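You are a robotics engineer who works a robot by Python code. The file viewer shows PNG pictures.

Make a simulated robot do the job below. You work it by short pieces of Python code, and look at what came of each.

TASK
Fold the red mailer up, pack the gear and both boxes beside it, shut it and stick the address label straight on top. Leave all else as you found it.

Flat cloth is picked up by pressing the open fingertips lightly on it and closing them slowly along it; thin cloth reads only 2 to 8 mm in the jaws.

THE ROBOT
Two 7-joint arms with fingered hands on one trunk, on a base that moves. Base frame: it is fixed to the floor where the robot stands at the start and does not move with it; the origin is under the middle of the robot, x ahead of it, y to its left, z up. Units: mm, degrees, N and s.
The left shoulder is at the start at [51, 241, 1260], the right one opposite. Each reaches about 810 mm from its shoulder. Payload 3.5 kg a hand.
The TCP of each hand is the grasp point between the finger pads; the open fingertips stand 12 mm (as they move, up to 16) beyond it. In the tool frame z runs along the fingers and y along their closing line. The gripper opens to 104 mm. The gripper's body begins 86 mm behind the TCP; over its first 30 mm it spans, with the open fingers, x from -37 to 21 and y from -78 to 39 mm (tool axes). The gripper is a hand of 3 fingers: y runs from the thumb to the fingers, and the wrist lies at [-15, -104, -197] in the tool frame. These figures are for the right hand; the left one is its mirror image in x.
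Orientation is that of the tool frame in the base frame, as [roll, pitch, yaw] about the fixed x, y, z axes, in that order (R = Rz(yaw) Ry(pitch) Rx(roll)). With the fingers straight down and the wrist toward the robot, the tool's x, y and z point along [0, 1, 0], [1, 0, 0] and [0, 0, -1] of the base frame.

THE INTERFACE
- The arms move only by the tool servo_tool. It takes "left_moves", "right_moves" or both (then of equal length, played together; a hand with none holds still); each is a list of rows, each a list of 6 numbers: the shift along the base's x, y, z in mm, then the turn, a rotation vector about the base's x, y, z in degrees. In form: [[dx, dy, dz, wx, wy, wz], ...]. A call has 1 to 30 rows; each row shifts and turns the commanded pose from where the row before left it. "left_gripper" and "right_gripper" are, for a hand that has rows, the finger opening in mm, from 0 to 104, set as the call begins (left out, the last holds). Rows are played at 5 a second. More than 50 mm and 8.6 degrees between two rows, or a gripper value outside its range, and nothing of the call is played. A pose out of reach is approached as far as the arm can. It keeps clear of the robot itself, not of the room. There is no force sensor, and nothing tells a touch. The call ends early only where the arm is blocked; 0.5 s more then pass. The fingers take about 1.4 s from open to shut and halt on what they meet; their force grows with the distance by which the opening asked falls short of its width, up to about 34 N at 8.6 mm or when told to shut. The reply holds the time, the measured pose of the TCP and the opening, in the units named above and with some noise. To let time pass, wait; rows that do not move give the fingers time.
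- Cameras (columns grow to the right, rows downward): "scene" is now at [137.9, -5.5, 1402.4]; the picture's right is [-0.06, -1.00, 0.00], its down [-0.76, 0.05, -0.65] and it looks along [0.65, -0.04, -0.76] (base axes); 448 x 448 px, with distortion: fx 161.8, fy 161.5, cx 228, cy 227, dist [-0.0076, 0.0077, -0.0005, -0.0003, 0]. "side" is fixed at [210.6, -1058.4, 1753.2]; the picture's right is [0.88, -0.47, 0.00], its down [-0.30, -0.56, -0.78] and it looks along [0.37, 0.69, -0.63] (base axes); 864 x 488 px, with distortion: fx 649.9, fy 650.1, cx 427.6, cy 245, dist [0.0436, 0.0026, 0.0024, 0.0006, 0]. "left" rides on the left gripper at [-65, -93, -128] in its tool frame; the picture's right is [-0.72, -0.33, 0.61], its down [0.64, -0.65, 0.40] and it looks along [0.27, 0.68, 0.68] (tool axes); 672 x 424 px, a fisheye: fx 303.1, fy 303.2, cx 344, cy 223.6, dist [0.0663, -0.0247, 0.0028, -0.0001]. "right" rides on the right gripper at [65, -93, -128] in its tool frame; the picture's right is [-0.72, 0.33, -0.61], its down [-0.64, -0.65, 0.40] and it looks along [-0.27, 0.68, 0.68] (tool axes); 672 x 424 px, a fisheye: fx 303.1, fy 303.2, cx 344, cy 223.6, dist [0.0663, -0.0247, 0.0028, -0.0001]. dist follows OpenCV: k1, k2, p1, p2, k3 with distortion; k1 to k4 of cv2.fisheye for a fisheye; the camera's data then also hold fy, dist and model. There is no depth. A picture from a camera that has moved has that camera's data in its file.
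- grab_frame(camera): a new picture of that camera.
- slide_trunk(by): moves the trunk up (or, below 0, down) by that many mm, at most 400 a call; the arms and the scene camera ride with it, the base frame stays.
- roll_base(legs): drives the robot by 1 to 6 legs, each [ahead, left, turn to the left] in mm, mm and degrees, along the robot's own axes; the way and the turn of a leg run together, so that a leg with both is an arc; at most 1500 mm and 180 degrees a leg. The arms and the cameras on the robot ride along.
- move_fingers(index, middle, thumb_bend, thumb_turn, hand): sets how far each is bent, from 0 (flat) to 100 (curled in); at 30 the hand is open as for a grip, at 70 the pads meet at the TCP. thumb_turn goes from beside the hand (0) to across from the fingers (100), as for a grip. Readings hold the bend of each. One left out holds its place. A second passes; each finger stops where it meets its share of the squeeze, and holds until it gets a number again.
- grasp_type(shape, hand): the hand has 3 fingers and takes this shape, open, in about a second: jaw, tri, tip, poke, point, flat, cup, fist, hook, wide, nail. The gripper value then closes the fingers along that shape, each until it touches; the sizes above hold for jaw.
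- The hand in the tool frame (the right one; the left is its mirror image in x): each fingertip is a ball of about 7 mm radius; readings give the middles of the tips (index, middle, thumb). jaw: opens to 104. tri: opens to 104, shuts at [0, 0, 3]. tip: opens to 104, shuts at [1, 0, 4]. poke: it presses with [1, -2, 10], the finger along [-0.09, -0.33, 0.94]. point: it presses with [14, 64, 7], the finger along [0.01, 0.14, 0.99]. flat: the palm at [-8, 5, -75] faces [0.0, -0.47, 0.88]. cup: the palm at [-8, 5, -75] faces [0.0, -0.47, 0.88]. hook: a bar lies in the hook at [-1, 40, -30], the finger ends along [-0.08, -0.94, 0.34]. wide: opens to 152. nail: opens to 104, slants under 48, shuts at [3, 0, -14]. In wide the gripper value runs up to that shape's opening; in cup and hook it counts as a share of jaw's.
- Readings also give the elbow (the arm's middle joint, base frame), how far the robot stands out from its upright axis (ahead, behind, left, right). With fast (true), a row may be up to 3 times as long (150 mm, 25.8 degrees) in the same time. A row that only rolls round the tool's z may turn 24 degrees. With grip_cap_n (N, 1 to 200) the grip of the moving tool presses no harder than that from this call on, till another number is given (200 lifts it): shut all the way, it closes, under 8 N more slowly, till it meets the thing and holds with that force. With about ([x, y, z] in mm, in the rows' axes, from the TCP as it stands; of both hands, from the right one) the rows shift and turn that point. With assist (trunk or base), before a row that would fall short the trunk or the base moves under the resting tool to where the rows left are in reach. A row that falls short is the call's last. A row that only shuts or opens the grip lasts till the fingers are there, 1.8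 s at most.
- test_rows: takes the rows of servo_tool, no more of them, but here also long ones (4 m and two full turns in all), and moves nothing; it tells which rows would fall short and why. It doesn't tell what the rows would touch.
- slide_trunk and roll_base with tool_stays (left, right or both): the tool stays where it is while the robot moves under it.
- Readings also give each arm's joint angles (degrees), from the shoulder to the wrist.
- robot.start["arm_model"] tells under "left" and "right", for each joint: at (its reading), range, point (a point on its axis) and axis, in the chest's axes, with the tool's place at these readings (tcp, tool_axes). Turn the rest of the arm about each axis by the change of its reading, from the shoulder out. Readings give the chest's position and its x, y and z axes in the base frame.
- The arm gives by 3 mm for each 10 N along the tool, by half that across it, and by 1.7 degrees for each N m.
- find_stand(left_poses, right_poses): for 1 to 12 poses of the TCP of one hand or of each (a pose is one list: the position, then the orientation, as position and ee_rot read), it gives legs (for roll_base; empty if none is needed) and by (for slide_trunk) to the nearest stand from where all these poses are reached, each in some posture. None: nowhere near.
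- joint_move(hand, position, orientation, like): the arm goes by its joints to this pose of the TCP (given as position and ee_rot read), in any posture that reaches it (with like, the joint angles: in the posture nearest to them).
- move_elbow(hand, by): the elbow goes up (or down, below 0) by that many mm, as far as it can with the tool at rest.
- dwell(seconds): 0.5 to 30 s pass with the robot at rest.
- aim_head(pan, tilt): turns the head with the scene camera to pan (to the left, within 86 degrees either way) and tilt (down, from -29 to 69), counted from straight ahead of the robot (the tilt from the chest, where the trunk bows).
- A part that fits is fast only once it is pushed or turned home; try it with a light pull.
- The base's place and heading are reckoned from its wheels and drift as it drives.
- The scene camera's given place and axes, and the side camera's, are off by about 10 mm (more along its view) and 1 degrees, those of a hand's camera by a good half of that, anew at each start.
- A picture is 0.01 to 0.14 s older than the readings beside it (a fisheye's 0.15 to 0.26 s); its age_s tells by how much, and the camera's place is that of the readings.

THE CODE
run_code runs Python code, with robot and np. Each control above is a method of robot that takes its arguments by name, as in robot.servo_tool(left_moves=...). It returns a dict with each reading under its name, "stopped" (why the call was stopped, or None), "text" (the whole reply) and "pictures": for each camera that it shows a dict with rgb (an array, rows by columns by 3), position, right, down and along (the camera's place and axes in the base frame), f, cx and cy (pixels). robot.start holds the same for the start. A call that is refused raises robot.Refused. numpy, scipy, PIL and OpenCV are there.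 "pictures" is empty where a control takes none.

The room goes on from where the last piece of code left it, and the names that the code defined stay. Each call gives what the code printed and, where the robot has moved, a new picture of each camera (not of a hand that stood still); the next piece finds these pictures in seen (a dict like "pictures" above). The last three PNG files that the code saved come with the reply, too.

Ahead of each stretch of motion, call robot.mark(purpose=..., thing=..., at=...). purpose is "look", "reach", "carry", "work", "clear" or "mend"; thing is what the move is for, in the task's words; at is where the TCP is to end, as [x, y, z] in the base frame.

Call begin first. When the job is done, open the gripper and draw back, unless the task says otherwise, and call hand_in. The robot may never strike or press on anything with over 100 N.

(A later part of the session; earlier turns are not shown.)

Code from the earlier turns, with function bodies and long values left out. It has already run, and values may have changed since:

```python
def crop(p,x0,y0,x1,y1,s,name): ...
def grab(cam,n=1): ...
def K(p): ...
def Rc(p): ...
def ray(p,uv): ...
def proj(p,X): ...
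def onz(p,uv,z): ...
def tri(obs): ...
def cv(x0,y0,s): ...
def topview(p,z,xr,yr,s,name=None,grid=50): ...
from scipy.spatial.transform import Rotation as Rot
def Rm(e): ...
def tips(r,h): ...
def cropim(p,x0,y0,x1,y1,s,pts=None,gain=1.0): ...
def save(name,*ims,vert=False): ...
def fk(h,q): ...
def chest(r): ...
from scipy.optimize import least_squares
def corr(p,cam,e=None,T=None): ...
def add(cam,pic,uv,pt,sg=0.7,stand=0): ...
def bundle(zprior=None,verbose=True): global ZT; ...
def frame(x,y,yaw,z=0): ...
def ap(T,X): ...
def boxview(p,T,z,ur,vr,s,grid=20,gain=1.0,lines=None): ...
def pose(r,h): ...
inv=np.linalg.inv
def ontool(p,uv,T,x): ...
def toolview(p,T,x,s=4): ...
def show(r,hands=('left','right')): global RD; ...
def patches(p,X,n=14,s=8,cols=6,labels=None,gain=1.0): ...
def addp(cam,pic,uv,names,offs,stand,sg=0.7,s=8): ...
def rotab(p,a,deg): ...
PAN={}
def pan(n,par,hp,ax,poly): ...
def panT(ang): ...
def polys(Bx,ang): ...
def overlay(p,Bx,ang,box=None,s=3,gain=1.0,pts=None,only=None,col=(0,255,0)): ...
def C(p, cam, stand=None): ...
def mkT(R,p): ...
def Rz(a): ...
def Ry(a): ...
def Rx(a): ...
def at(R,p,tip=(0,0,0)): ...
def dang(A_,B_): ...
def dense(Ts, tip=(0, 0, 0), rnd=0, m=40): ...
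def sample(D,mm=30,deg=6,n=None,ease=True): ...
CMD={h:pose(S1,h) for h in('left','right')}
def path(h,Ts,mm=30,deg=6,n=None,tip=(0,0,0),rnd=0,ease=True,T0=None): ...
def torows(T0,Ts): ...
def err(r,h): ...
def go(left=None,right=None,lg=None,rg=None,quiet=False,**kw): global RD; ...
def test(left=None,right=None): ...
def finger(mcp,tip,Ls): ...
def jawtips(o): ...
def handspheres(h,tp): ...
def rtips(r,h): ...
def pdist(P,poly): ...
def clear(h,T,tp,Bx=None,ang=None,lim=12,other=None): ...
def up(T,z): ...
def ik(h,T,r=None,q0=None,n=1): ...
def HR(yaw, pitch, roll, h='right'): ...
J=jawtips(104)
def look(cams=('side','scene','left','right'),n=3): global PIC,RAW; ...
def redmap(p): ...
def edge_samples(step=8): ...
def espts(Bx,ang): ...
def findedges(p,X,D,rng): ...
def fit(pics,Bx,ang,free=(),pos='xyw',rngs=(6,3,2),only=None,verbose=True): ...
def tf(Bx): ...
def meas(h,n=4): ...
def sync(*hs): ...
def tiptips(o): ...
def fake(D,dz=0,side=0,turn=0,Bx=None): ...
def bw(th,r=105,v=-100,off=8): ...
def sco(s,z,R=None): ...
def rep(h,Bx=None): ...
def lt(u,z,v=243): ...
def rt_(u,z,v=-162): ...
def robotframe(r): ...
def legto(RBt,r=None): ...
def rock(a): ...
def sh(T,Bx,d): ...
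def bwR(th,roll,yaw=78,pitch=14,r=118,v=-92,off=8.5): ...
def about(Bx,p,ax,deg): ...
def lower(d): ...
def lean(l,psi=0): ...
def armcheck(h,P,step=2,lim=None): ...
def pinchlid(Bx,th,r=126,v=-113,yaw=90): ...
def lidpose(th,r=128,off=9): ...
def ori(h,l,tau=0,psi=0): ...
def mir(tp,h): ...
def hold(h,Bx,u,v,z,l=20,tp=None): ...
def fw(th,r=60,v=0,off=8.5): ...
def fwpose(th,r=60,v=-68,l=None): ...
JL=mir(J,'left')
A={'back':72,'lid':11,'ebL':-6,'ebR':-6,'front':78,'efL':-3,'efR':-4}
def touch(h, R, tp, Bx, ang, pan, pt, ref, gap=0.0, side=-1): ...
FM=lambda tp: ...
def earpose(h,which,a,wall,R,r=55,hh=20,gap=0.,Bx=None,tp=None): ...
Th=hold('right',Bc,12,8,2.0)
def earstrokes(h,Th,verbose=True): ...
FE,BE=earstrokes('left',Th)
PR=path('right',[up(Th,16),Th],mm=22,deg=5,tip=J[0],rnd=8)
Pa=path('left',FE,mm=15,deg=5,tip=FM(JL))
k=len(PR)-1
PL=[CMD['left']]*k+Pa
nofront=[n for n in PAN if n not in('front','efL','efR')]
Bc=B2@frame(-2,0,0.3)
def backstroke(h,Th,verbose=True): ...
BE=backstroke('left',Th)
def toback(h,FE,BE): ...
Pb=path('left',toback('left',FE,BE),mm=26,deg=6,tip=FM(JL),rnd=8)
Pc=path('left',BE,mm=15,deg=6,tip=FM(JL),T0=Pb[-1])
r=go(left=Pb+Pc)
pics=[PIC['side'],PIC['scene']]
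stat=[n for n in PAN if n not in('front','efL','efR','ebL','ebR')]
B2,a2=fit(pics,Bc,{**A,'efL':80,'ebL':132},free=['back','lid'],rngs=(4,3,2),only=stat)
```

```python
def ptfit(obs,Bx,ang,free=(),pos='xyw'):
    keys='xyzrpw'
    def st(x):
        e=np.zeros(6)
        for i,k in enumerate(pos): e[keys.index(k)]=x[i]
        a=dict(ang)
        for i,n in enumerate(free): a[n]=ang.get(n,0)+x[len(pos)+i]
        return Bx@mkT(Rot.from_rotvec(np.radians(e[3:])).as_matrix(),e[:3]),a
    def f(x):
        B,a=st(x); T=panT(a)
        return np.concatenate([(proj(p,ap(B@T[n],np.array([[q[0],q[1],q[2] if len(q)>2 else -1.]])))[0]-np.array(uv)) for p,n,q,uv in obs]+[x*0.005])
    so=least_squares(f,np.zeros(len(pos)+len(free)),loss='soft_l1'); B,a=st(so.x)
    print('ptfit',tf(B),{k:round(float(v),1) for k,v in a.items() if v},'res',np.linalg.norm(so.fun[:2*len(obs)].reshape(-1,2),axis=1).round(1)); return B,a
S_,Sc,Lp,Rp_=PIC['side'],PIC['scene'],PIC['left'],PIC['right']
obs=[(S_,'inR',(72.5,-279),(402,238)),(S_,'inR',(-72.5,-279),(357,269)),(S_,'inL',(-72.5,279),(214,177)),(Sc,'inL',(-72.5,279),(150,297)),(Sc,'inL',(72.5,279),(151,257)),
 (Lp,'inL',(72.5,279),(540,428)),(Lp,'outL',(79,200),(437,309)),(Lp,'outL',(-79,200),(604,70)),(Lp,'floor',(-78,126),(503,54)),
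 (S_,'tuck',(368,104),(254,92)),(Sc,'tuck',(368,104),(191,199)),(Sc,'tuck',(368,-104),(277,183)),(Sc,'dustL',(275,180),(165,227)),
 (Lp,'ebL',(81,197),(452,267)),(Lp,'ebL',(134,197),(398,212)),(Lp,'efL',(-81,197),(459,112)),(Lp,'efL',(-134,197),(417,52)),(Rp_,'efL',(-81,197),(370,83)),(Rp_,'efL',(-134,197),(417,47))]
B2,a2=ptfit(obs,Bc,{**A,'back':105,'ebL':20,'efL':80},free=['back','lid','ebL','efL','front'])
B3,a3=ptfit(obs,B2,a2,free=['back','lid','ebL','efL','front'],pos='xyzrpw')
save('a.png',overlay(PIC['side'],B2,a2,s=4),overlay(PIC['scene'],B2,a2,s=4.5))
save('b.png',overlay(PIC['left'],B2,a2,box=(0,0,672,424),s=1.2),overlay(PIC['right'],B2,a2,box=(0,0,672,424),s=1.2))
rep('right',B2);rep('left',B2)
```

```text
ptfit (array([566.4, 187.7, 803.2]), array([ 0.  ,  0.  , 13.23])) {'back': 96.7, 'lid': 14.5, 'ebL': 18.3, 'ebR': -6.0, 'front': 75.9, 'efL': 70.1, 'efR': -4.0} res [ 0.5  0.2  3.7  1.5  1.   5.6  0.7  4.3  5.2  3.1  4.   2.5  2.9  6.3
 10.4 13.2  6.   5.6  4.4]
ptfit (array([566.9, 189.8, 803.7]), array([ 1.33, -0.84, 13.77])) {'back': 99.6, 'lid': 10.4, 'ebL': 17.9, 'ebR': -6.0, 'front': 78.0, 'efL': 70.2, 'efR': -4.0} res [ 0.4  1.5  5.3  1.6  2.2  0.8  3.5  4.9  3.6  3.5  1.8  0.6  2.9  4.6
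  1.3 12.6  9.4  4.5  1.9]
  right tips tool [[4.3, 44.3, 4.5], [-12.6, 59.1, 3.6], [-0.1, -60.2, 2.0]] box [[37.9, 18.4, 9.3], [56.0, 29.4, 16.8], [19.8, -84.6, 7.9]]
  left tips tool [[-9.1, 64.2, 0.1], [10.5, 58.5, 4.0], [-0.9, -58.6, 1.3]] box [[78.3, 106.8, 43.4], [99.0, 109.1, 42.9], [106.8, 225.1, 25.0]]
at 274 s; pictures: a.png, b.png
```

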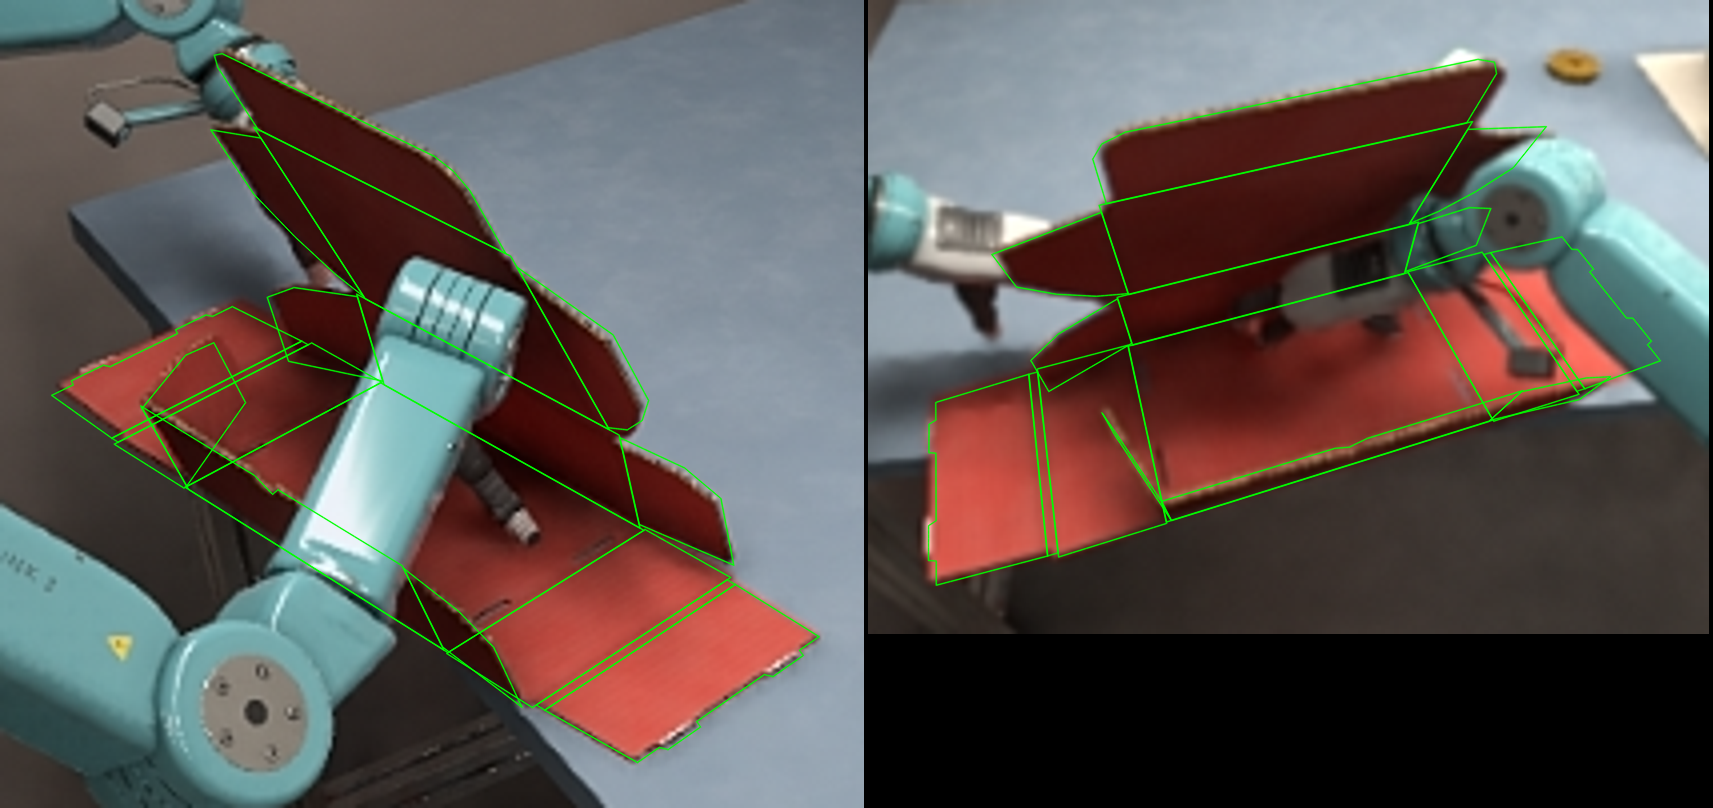

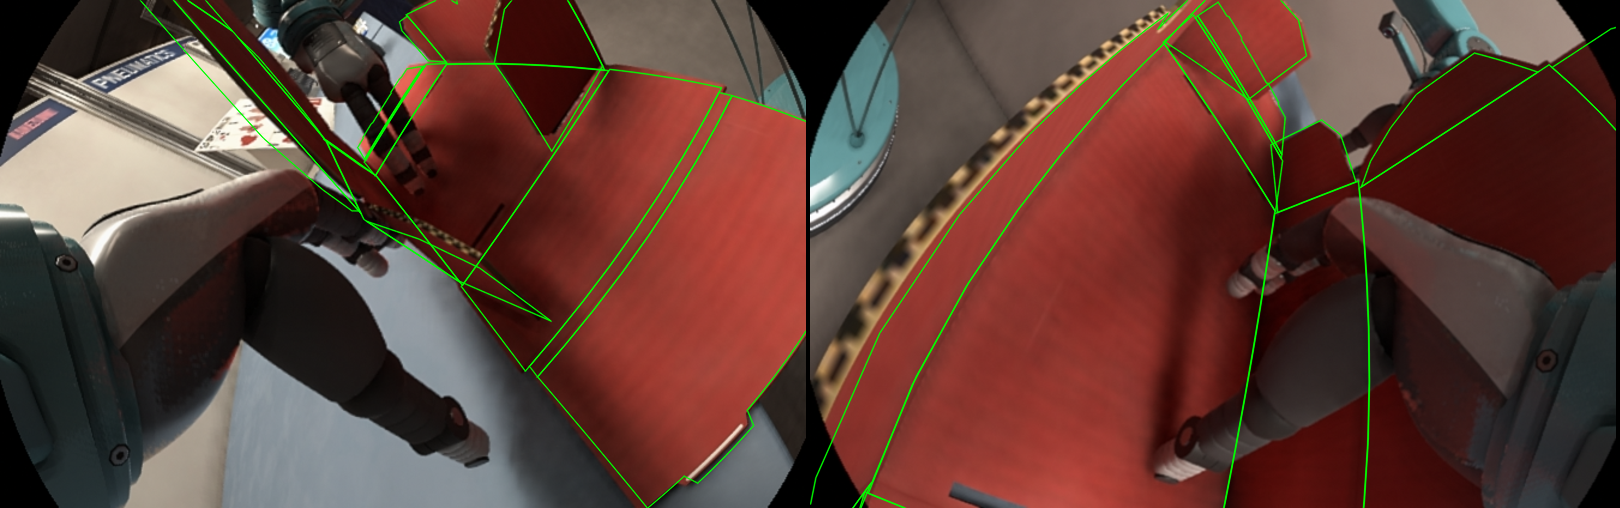

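```python
Bc=B2@frame(0.5,1,0.2); A.update(back=80,lid=11,front=77,efL=70,ebL=0)
def tipcontact(h,R,tp,Bx,ang,pan,pt,side=-1):
    M=Bx@panT(ang)[pan]; n=side*M[:3,2]; p=ap(M,np.array([pt[0],pt[1],-1.])); Rw=Bx[:3,:3]@R
    i=int(np.argmin([n@(Rw@tp[0]),n@(Rw@tp[1])])); return at(Rw,p+n*8,tp[i])
def clr(h,T,tp,Bx,ang,pans,skip=()):
    P,r,nm=handspheres(h,tp); P=ap(T,P); PL_=polys(Bx,ang); k=np.array([n not in skip for n in nm])
    return [float((pdist(P[k],PL_[n])-r[k]-1).min()) for n in pans]
res=[]
Rnow=(inv(Bc)@CMD['left'])[:3,:3]
for o in (104,70,45):
  tp=mir(jawtips(o),'left')
  for l in (-30,-20,-10,0,10):
    for tau in (-10,0,10,20):
      for psi in (0,-20,-40,-60):
        R=ori('left',l,tau,psi); ok=[]
        for w in (74,88):
            ang={**A,'back':w,'ebL':0}; T=tipcontact('left',R,tp,Bc,ang,'ebL',(81+15,122.5+62))
            c=clr('left',T,tp,Bc,ang,['ebL','dustL'],skip=('index3','middle3')); P,r_,nm=handspheres('left',tp); z=(ap(inv(Bc)@T,P)[:,2]-r_).min()
            ok+=c+[z]
        if min(ok)>2.5:
            q,e,pts=ik('left',T); res.append((round(np.degrees(Rot.from_matrix(R@Rnow.T).magnitude())),o,l,tau,psi,np.round(ok).tolist(),round(e,1),round(np.linalg.norm(pts[5]-pts[1])),round(q[3])))
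for x in sorted(res)[:40]: print(x)
```

```text
(43, 45, -20, 0, -20, [3.0, 24.0, 3.0, 7.0, 35.0, 6.0], np.float64(0.0), 485, 79)
(46, 45, -20, -10, -20, [4.0, 15.0, 3.0, 7.0, 31.0, 6.0], np.float64(0.0), 500, 73)
(46, 70, -20, -10, -20, [3.0, 22.0, 3.0, 7.0, 34.0, 6.0], np.float64(0.0), 495, 75)
(58, 45, -20, 0, -40, [4.0, 28.0, 3.0, 10.0, 37.0, 6.0], np.float64(0.0), 434, 95)
(59, 45, -20, -10, -40, [8.0, 21.0, 3.0, 11.0, 35.0, 6.0], np.float64(0.0), 455, 89)
(59, 70, -20, -10, -40, [5.0, 26.0, 3.0, 10.0, 36.0, 6.0], np.float64(0.0), 447, 91)
(74, 45, -10, -10, -60, [4.0, 13.0, 5.0, 12.0, 13.0, 8.0], np.float64(0.0), 395, 106)
(75, 45, -20, 0, -60, [4.0, 32.0, 3.0, 12.0, 35.0, 6.0], np.float64(0.0), 386, 108)
(76, 45, -20, -10, -60, [9.0, 26.0, 3.0, 13.0, 31.0, 6.0], np.float64(0.0), 412, 101)
(76, 70, -20, -10, -60, [4.0, 30.0, 3.0, 12.0, 33.0, 6.0], np.float64(0.0), 401, 104)
at 274 s; pictures: none, as the robot has not moved
```

```python
def backstroke(h,Th,o=52,w0=84,verbose=True):
    S='L' if h=='left' else 'R'; tp=mir(jawtips(o),h); BE=[]; aa=(0,20,40,60,80,100,115,134)
    for a,l,tau,psi,hh in zip(aa,(-20,-19,-15,-8,0,6,10,12),(0,2,5,9,13,15,15,15),(-26,-23,-19,-13,-7,-2,0,0),(18,18,19,21,25,28,29,29)):
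        w=np.interp(a,[0,40,90,130],[w0,w0+3,w0,w0-6])
        T,nm,d=earpose(h,'back',a,w,ori(h,l,tau,psi),r=np.interp(a,[0,130],[60,55]),hh=hh,tp=tp)
        BE.append(T)
        if verbose: print(a,nm,d,ap(inv(Bc)@T,tp).round().tolist(),clear(h,T,tp,Bc,{**A,'back':w,'eb'+S:a,'ef'+S:70},lim=10,other=(Th,J)))
    return BE,tp
BE,J5=backstroke('left',pose(RD,'right'))
W=[Bc@at(ori('left',0,6,-4),(108,128,42),FM(JL)),Bc@at(ori('left',-14,2,-18),(122,172,30),FM(J5)),sh(BE[0],Bc,(14,0,2))]
Pb=path('left',W,mm=16,deg=6,tip=FM(J5),rnd=8)
armcheck('left',Pb+BE,step=1); test(left=Pb+BE)
for T in Pb: print(ap(inv(Bc)@T,FM(J5)).round(),clear('left',T,J5,Bc,{**A,'back':84},lim=8))
```

```text
0 middle3 19.75 [[93.0, 179.0, 21.0], [107.0, 186.0, 15.0], [69.0, 241.0, 20.0]] {'ebL': (0, 'middle3')}
20 middle3 21.0 [[72.0, 182.0, 23.0], [87.0, 188.0, 17.0], [51.0, 246.0, 20.0]] {'ebL': (0, 'middle3')}
40 middle3 20.25 [[49.0, 178.0, 25.0], [65.0, 183.0, 20.0], [32.0, 242.0, 18.0]] {'ebL': (0, 'middle3')}
60 middle2 20.75 [[32.0, 168.0, 27.0], [49.0, 171.0, 24.0], [22.0, 233.0, 17.0]] {'ebL': (0, 'middle2'), 'inL': (9, 'thumb3')}
80 middle2 19.75 [[20.0, 151.0, 32.0], [37.0, 153.0, 32.0], [18.0, 216.0, 18.0]] {'ebL': (0, 'middle2')}
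100 middle2 15.25 [[16.0, 128.0, 37.0], [33.0, 128.0, 38.0], [22.0, 192.0, 21.0]] {'ebL': (0, 'middle2')}
115 middle2 10.5 [[21.0, 109.0, 39.0], [38.0, 108.0, 41.0], [30.0, 173.0, 24.0]] {'ebL': (0, 'middle2')}
134 index3 9.75 [[31.0, 92.0, 38.0], [48.0, 91.0, 41.0], [40.0, 156.0, 24.0]] {'ebL': (0, 'index3')}
left elbow l 638.0 686.0 elbow z min 991.0 f there 315.0 wrist l 462.0 550.0 z min 1000.0 ik err 0.0 q [ 44.  44. -50. 106.  76. -47. -43.]
left every row is in reach
left fingertips at the last pose, as now bent (base frame): [[544.0, 322.0, 849.0], [561.0, 333.0, 849.0], [517.0, 438.0, 819.0]]
[ 96. 137.  40.] {'back': (-5, 'middle2'), 'lid': (2, 'middle1'), 'ebL': (-9, 'middle2'), 'dustL': (-8, 'palm')}
[100. 144.  40.] {'back': (3, 'middle2'), 'ebL': (-3, 'middle3'), 'dustL': (-15, 'palm')}
[104. 151.  39.] {'ebL': (1, 'middle3'), 'dustL': (-9, 'palm')}
[109. 157.  38.] {'ebL': (5, 'middle3'), 'dustL': (1, 'palm')}
[113. 162.  35.] {}
[118. 167.  32.] {}
[121. 173.  29.] {}
[116. 179.  23.] {}
[114. 183.  20.] {}
at 274 s; pictures: scene, side
```

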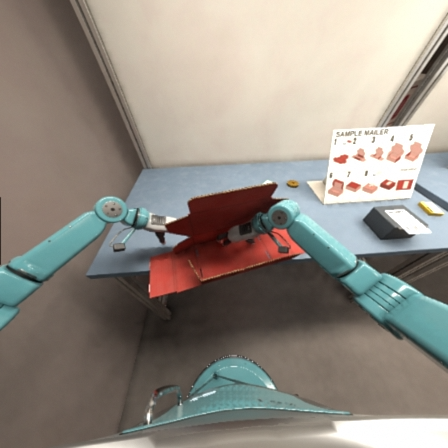

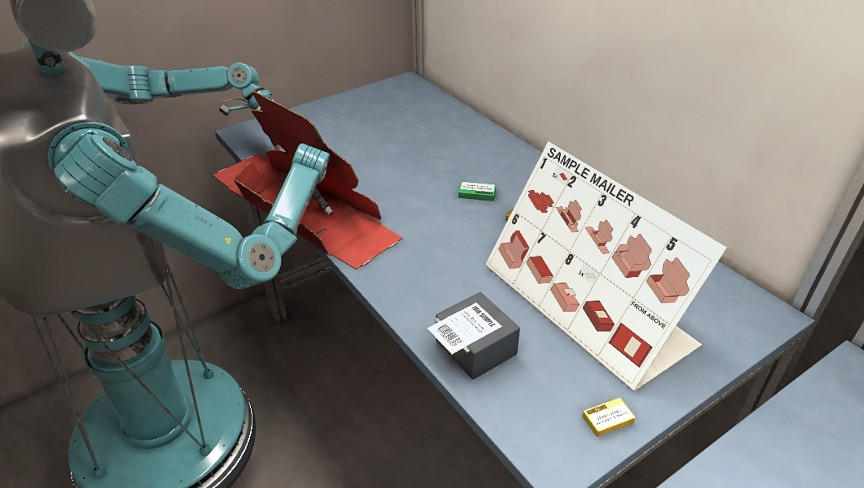

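```python
robot.mark(purpose='mend',thing='left back ear of the red mailer',at=[float(x) for x in Pb[-1][:3,3]])
r=go(left=Pb,lg=52)
rep('right',Bc);rep('left',Bc)
look(n=3)
pics=[PIC['side'],PIC['scene']]
B2,a2=fit(pics,Bc,{**A,'back':84},free=['back','lid'],pos='',rngs=(8,5,3),only=['lid','tuck','dustL','dustR'])
B2,a2=fit(pics,Bc,a2,free=['back','lid'],rngs=(3,2),only=stat); print(tf(B2))
save('a.png',overlay(PIC['side'],B2,a2,s=4),overlay(PIC['scene'],B2,a2,s=4.5))
save('b.png',overlay(PIC['left'],B2,a2,box=(0,0,672,424),s=1.2),overlay(PIC['right'],B2,a2,box=(0,0,672,424),s=1.2))
```

```text
t 276.9 stopped None base [48.6, 226.5, 5.5] chest [108.9, 235.8, 1173.9]
  left [559.5, 486.7, 824.7] [-180.0, 19.8, 46.3] open 52.0 jaw bend [50.0, 50.0, 51.0, 100.0] q [53.7, 42.2, -47.2, 78.1, 91.2, -65.9, -26.5] elb [269.3, 681.8, 1016.6]
  err left [ 0.  -0.5 -2.8] [ 0.1 -0.1  0.1]
  err right [ 3.4 -1.2  4.7] [ 0.8 -0.4  0.2]
  right tips tool [[6.1, 48.5, 5.4], [-12.6, 59.1, 3.6], [0.2, -55.5, 0.8]] box [[36.3, 22.4, 5.3], [54.9, 28.9, 13.9], [18.1, -80.2, 7.9]]
  left tips tool [[-5.5, 32.9, 4.6], [10.9, 33.5, 3.7], [0.2, -34.1, 3.2]] box [[106.7, 178.7, 19.0], [121.1, 185.1, 14.3], [82.5, 241.5, 18.4]]
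fit {'back': np.float64(0.7), 'lid': np.float64(-0.4)} sd [1.1 1.5] n [93, 98] med 0.67 {'back': np.float64(84.7), 'lid': np.float64(10.6), 'ebR': -6, 'front': 77, 'efL': 70, 'efR': -4}
fit {'x': np.float64(0.6), 'y': np.float64(0.6), 'w': np.float64(-0.7), 'back': np.float64(0.3), 'lid': np.float64(-0.5)} sd [0.6 0.6 0.1 1.  1.2] n [206, 162] med 0.53 {'back': np.float64(85.0), 'lid': np.float64(10.1), 'ebR': -6, 'front': 77, 'efL': 70, 'efR': -4}
(array([567.1, 189.4, 803.2]), array([ 0.  ,  0.  , 12.77]))
at 285 s; pictures: scene, right, left, side, a.png, b.png
```

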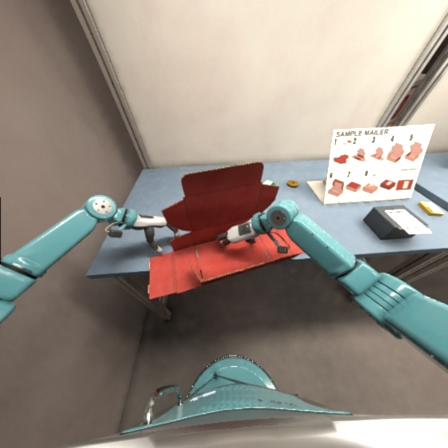

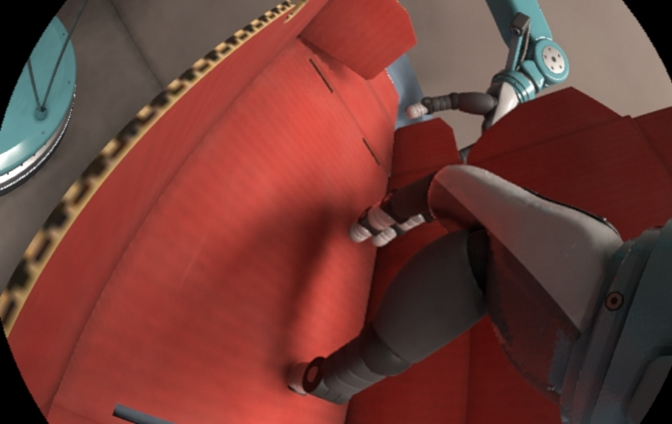

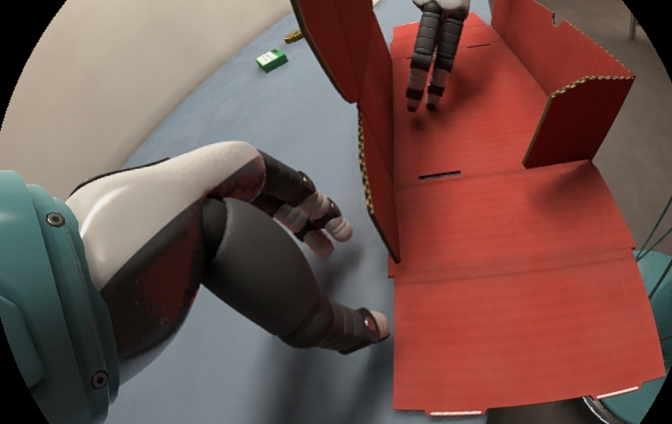

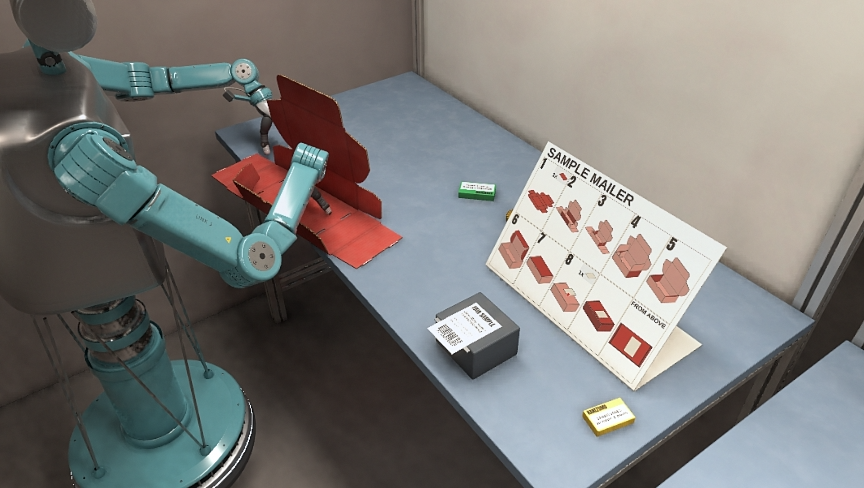

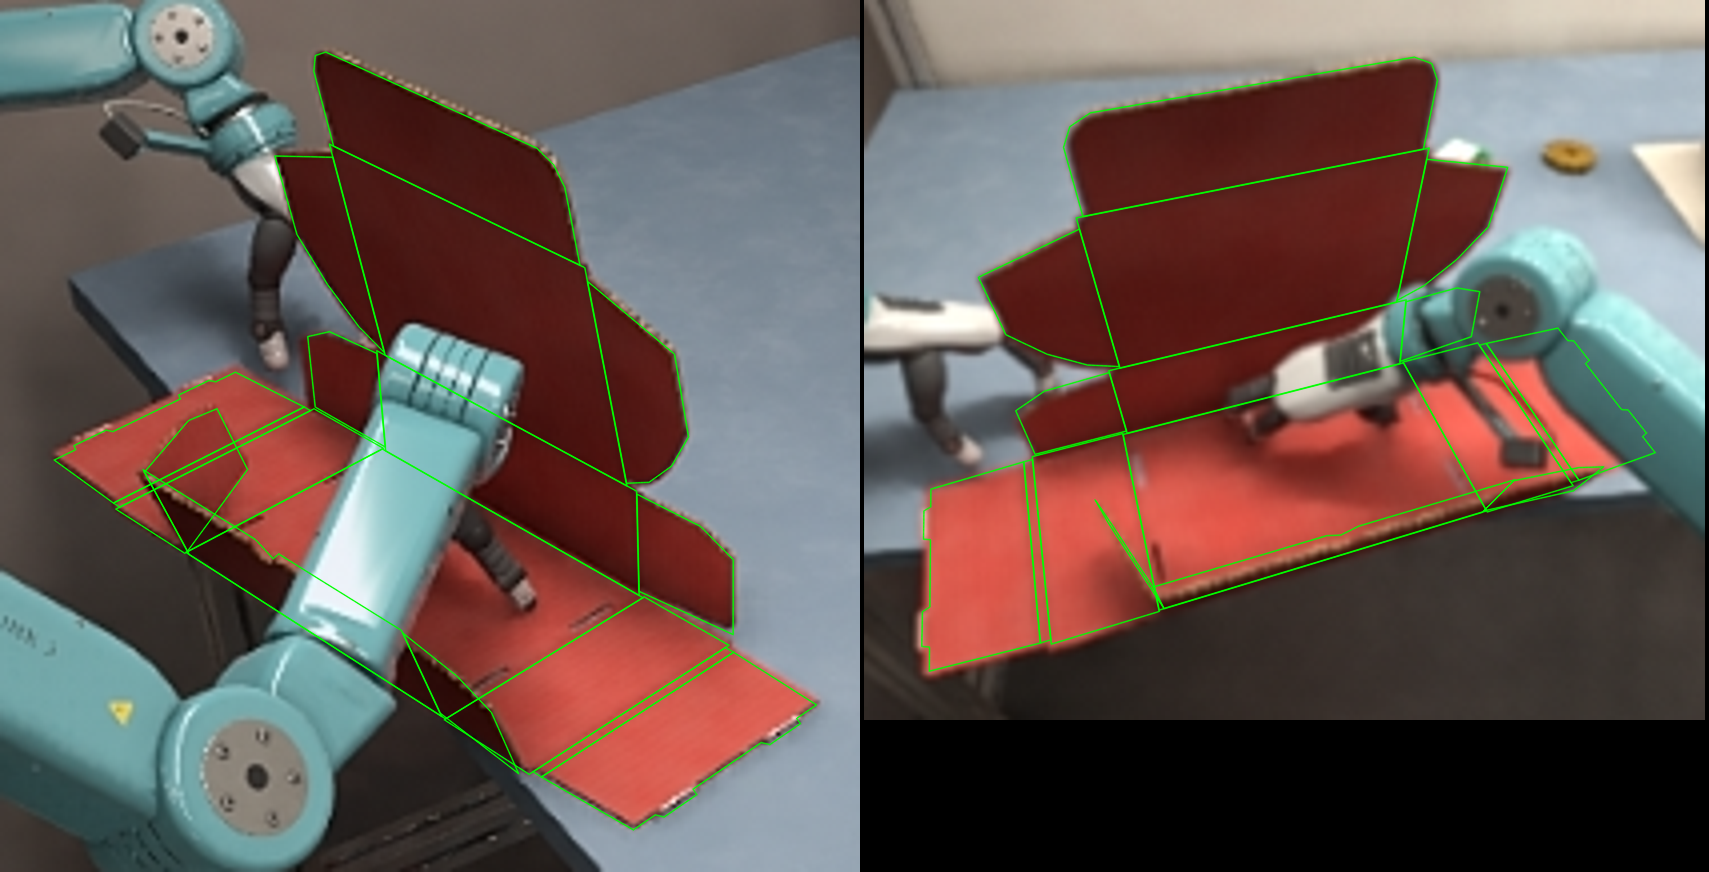

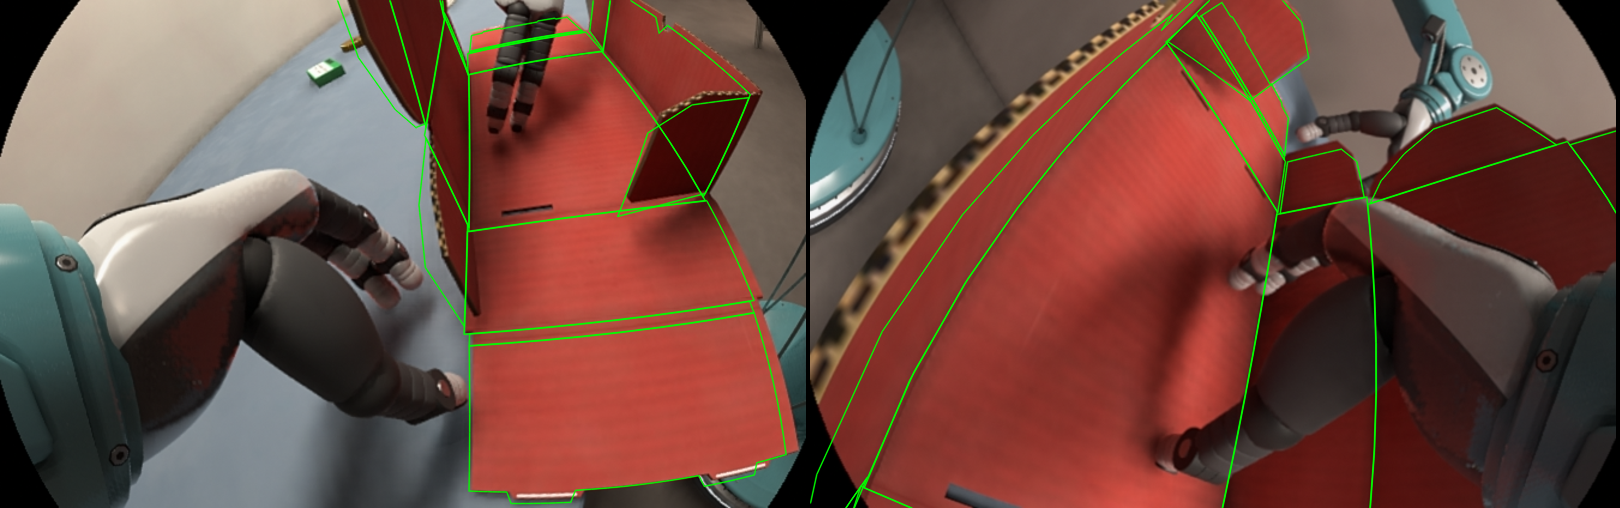

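```python
sync('left')
Bc=B2.copy(); A.update(back=85,lid=10,ebL=4,front=76,efL=72)
BE,J5=backstroke('left',pose(RD,'right'),verbose=False)
P=path('left',BE[:3],mm=11,deg=4,tip=FM(J5))
robot.mark(purpose='work',thing='left back ear of the red mailer',at=[float(x) for x in BE[-1][:3,3]])
r=go(left=P)
rep('right',Bc);rep('left',Bc)
look(n=2)
pics=[PIC['side'],PIC['scene']]
B2,a2=fit(pics,Bc,{**A,'back':88,'ebL':40},free=['back','lid'],pos='',rngs=(8,5,3),only=['lid','tuck','dustL','dustR'])
B2,a2=fit(pics,Bc,a2,free=['back','lid'],rngs=(3,2),only=stat); print(tf(B2))
save('a.png',overlay(PIC['side'],B2,a2,s=4),overlay(PIC['scene'],B2,a2,s=4.5))
save('b.png',overlay(PIC['left'],B2,a2,box=(0,0,672,424),s=1.2),overlay(PIC['right'],B2,a2,box=(0,0,672,424),s=1.2))
```

```text
sync left [ 0.  -0.5 -2.8] 0.21
t 288.0 stopped None base [48.6, 226.6, 5.5] chest [109.1, 236.0, 1173.6]
  left [512.6, 469.1, 826.6] [175.1, 15.1, 38.5] open 51.9 jaw bend [50.0, 50.0, 51.0, 100.0] q [46.3, 50.0, -46.9, 94.8, 91.3, -58.9, -27.9] elb [227.1, 705.2, 1018.4]
  err left [ 0.9  0.2 -0.3] [ 0.   0.1 -0.1]
  err right [ 3.7 -0.7  4.9] [ 0.7 -0.2  0.2]
  right tips tool [[6.1, 48.5, 5.4], [-12.6, 59.1, 3.6], [0.2, -55.5, 0.4]] box [[35.8, 22.7, 5.4], [54.4, 29.4, 13.9], [18.8, -80.2, 8.5]]
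  left tips tool [[-5.5, 32.9, 4.6], [10.9, 33.5, 3.7], [0.2, -34.1, 3.2]] box [[50.5, 177.6, 23.1], [65.8, 182.4, 19.8], [32.9, 242.3, 17.5]]
fit {'back': np.float64(-0.9), 'lid': np.float64(0.4)} sd [0.7 0.9] n [92, 101] med 0.44 {'back': np.float64(87.1), 'lid': np.float64(10.4), 'ebL': 40, 'ebR': -6, 'front': 76, 'efL': 72, 'efR': -4}
fit {'x': np.float64(0.0), 'y': np.float64(-0.2), 'w': np.float64(0.0), 'back': np.float64(0.2), 'lid': np.float64(-0.3)} sd [0.6 0.6 0.1 0.9 1.1] n [200, 161] med 0.49 {'back': np.float64(87.3), 'lid': np.float64(10.1), 'ebL': 40, 'ebR': -6, 'front': 76, 'efL': 72, 'efR': -4}
(array([567.2, 189.2, 803.2]), array([ 0. ,  0. , 12.8]))
at 294 s; pictures: scene, left, side, a.png, b.png
```

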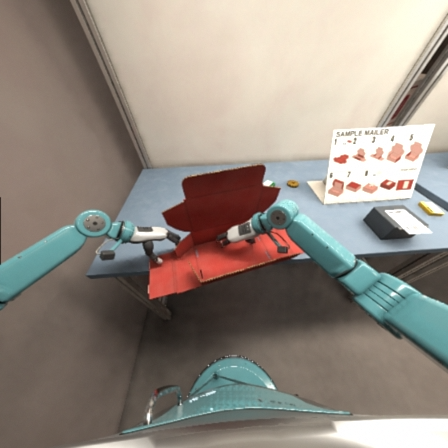

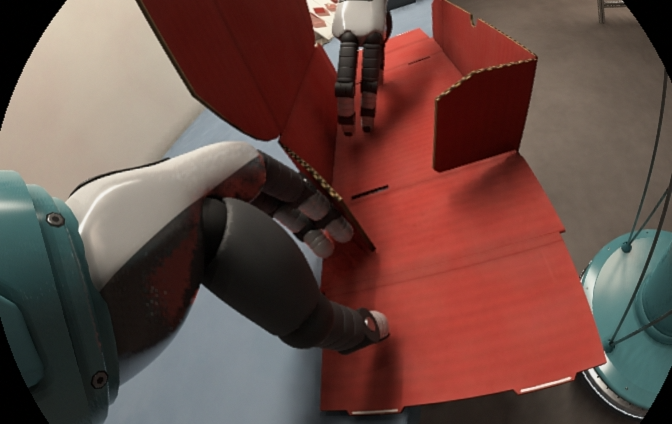

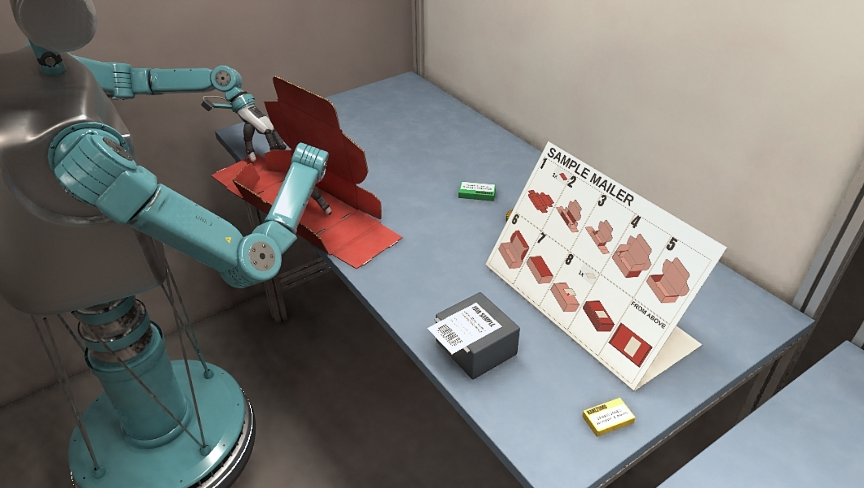

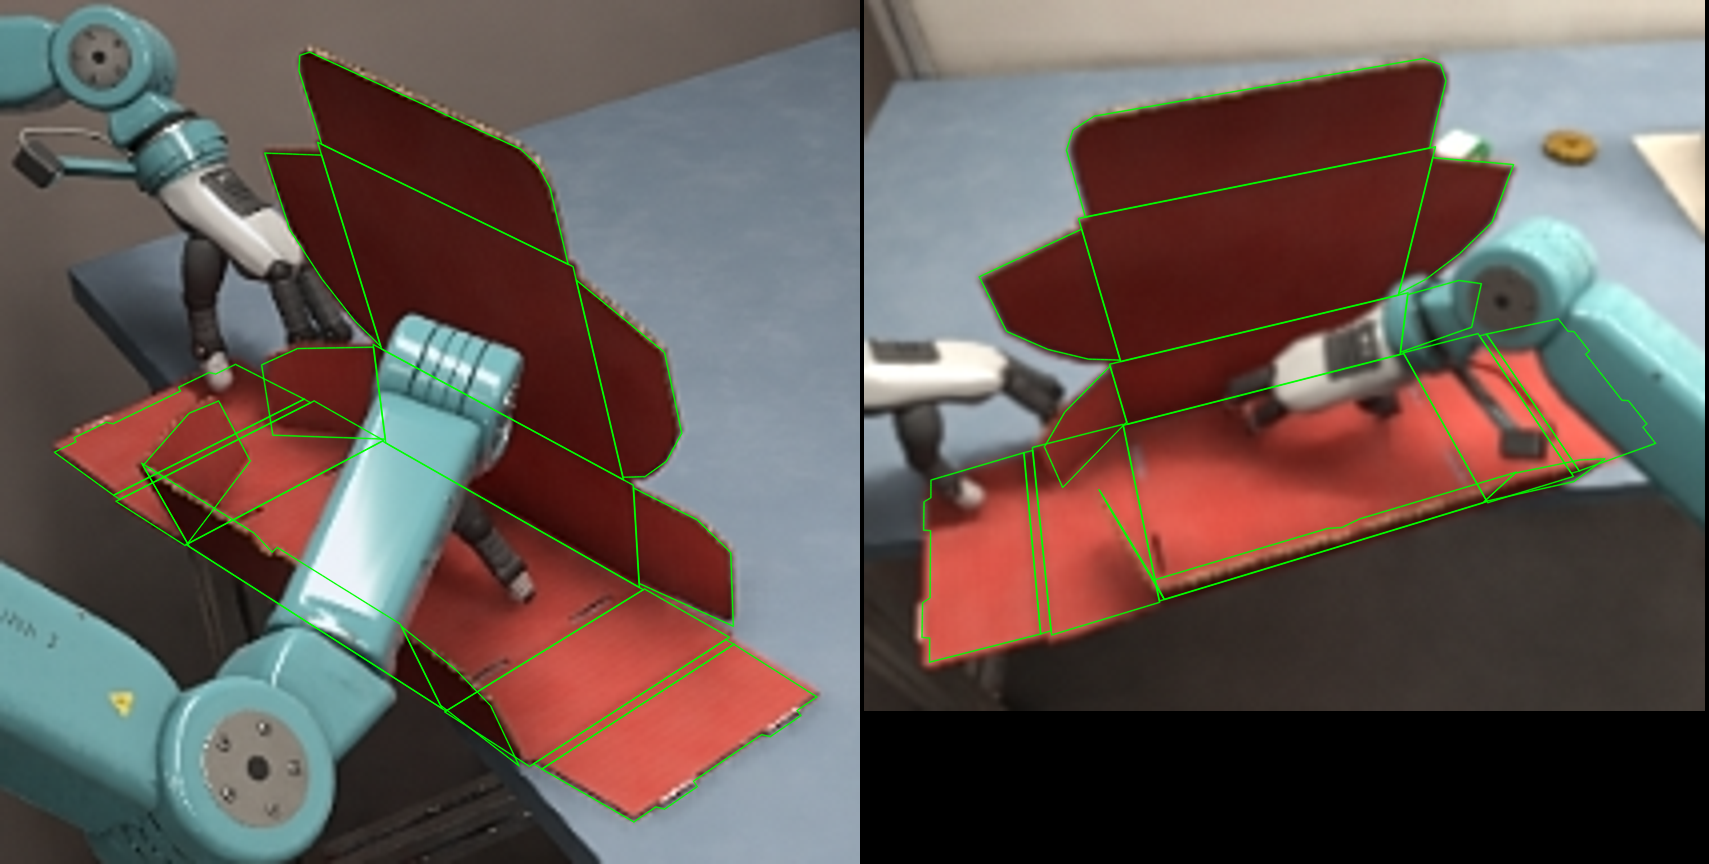

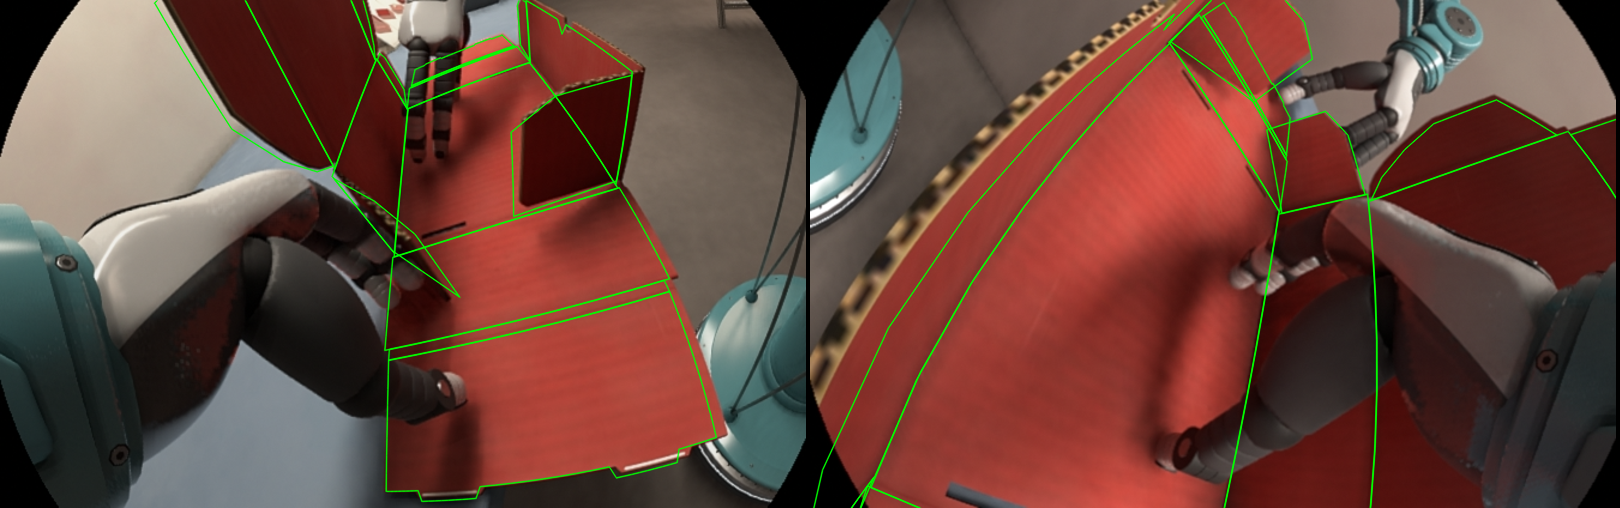

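```python
BE[-1]=sh(BE[-1],Bc,(2,-2,0))
P=path('left',BE[3:],mm=13,deg=5,tip=FM(J5))
robot.mark(purpose='work',thing='left back ear of the red mailer',at=[float(x) for x in BE[-1][:3,3]])
r=go(left=P)
rep('right',Bc);rep('left',Bc)
look(n=2)
pics=[PIC['side'],PIC['scene']]
B2,a2=fit(pics,Bc,{**A,'back':82,'ebL':134},free=['back','lid'],pos='',rngs=(8,5,3),only=['lid','tuck','dustL','dustR'])
B2,a2=fit(pics,Bc,a2,free=['back','lid'],rngs=(3,2),only=stat); print(tf(B2))
save('a.png',overlay(PIC['side'],B2,a2,s=4),overlay(PIC['scene'],B2,a2,s=4.5))
save('b.png',overlay(PIC['left'],B2,a2,box=(0,0,672,424),s=1.2),overlay(PIC['right'],B2,a2,box=(0,0,672,424),s=1.2))
```

```text
t 297.4 stopped None base [48.6, 226.5, 5.5] chest [109.0, 236.0, 1173.7]
  left [537.8, 385.3, 838.2] [165.0, -11.6, 19.4] open 51.7 jaw bend [49.0, 49.0, 51.0, 100.0] q [44.4, 43.0, -49.0, 103.6, 78.2, -47.9, -45.7] elb [238.5, 680.5, 986.1]
  err left [0.4 1.6 0.3] [-0.1  0.4 -0.2]
  err right [4.6 0.6 5.5] [ 0.6 -0.3  0.3]
  right tips tool [[6.1, 48.5, 5.4], [-12.6, 59.1, 3.6], [1.6, -56.2, 0.5]] box [[37.0, 23.6, 5.9], [55.6, 30.4, 14.5], [18.8, -79.7, 8.6]]
  left tips tool [[-5.5, 32.9, 4.6], [11.4, 33.3, 4.2], [0.2, -34.1, 3.2]] box [[34.5, 90.5, 37.9], [51.0, 90.2, 41.8], [43.5, 155.6, 23.4]]
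fit {'back': np.float64(-8.7), 'lid': np.float64(-0.6)} sd [0.7 1. ] n [88, 99] med 0.27 {'back': np.float64(73.3), 'lid': np.float64(9.4), 'ebL': 134, 'ebR': -6, 'front': 76, 'efL': 72, 'efR': -4}
fit {'x': np.float64(-0.2), 'y': np.float64(0.0), 'w': np.float64(0.0), 'back': np.float64(-0.2), 'lid': np.float64(0.1)} sd [0.6 0.6 0.1 0.9 1.2] n [195, 170] med 0.41 {'back': np.float64(73.1), 'lid': np.float64(9.6), 'ebL': 134, 'ebR': -6, 'front': 76, 'efL': 72, 'efR': -4}
(array([566.9, 189.4, 803.2]), array([ 0.  ,  0.  , 12.78]))
at 303 s; pictures: scene, left, side, a.png, b.png
```

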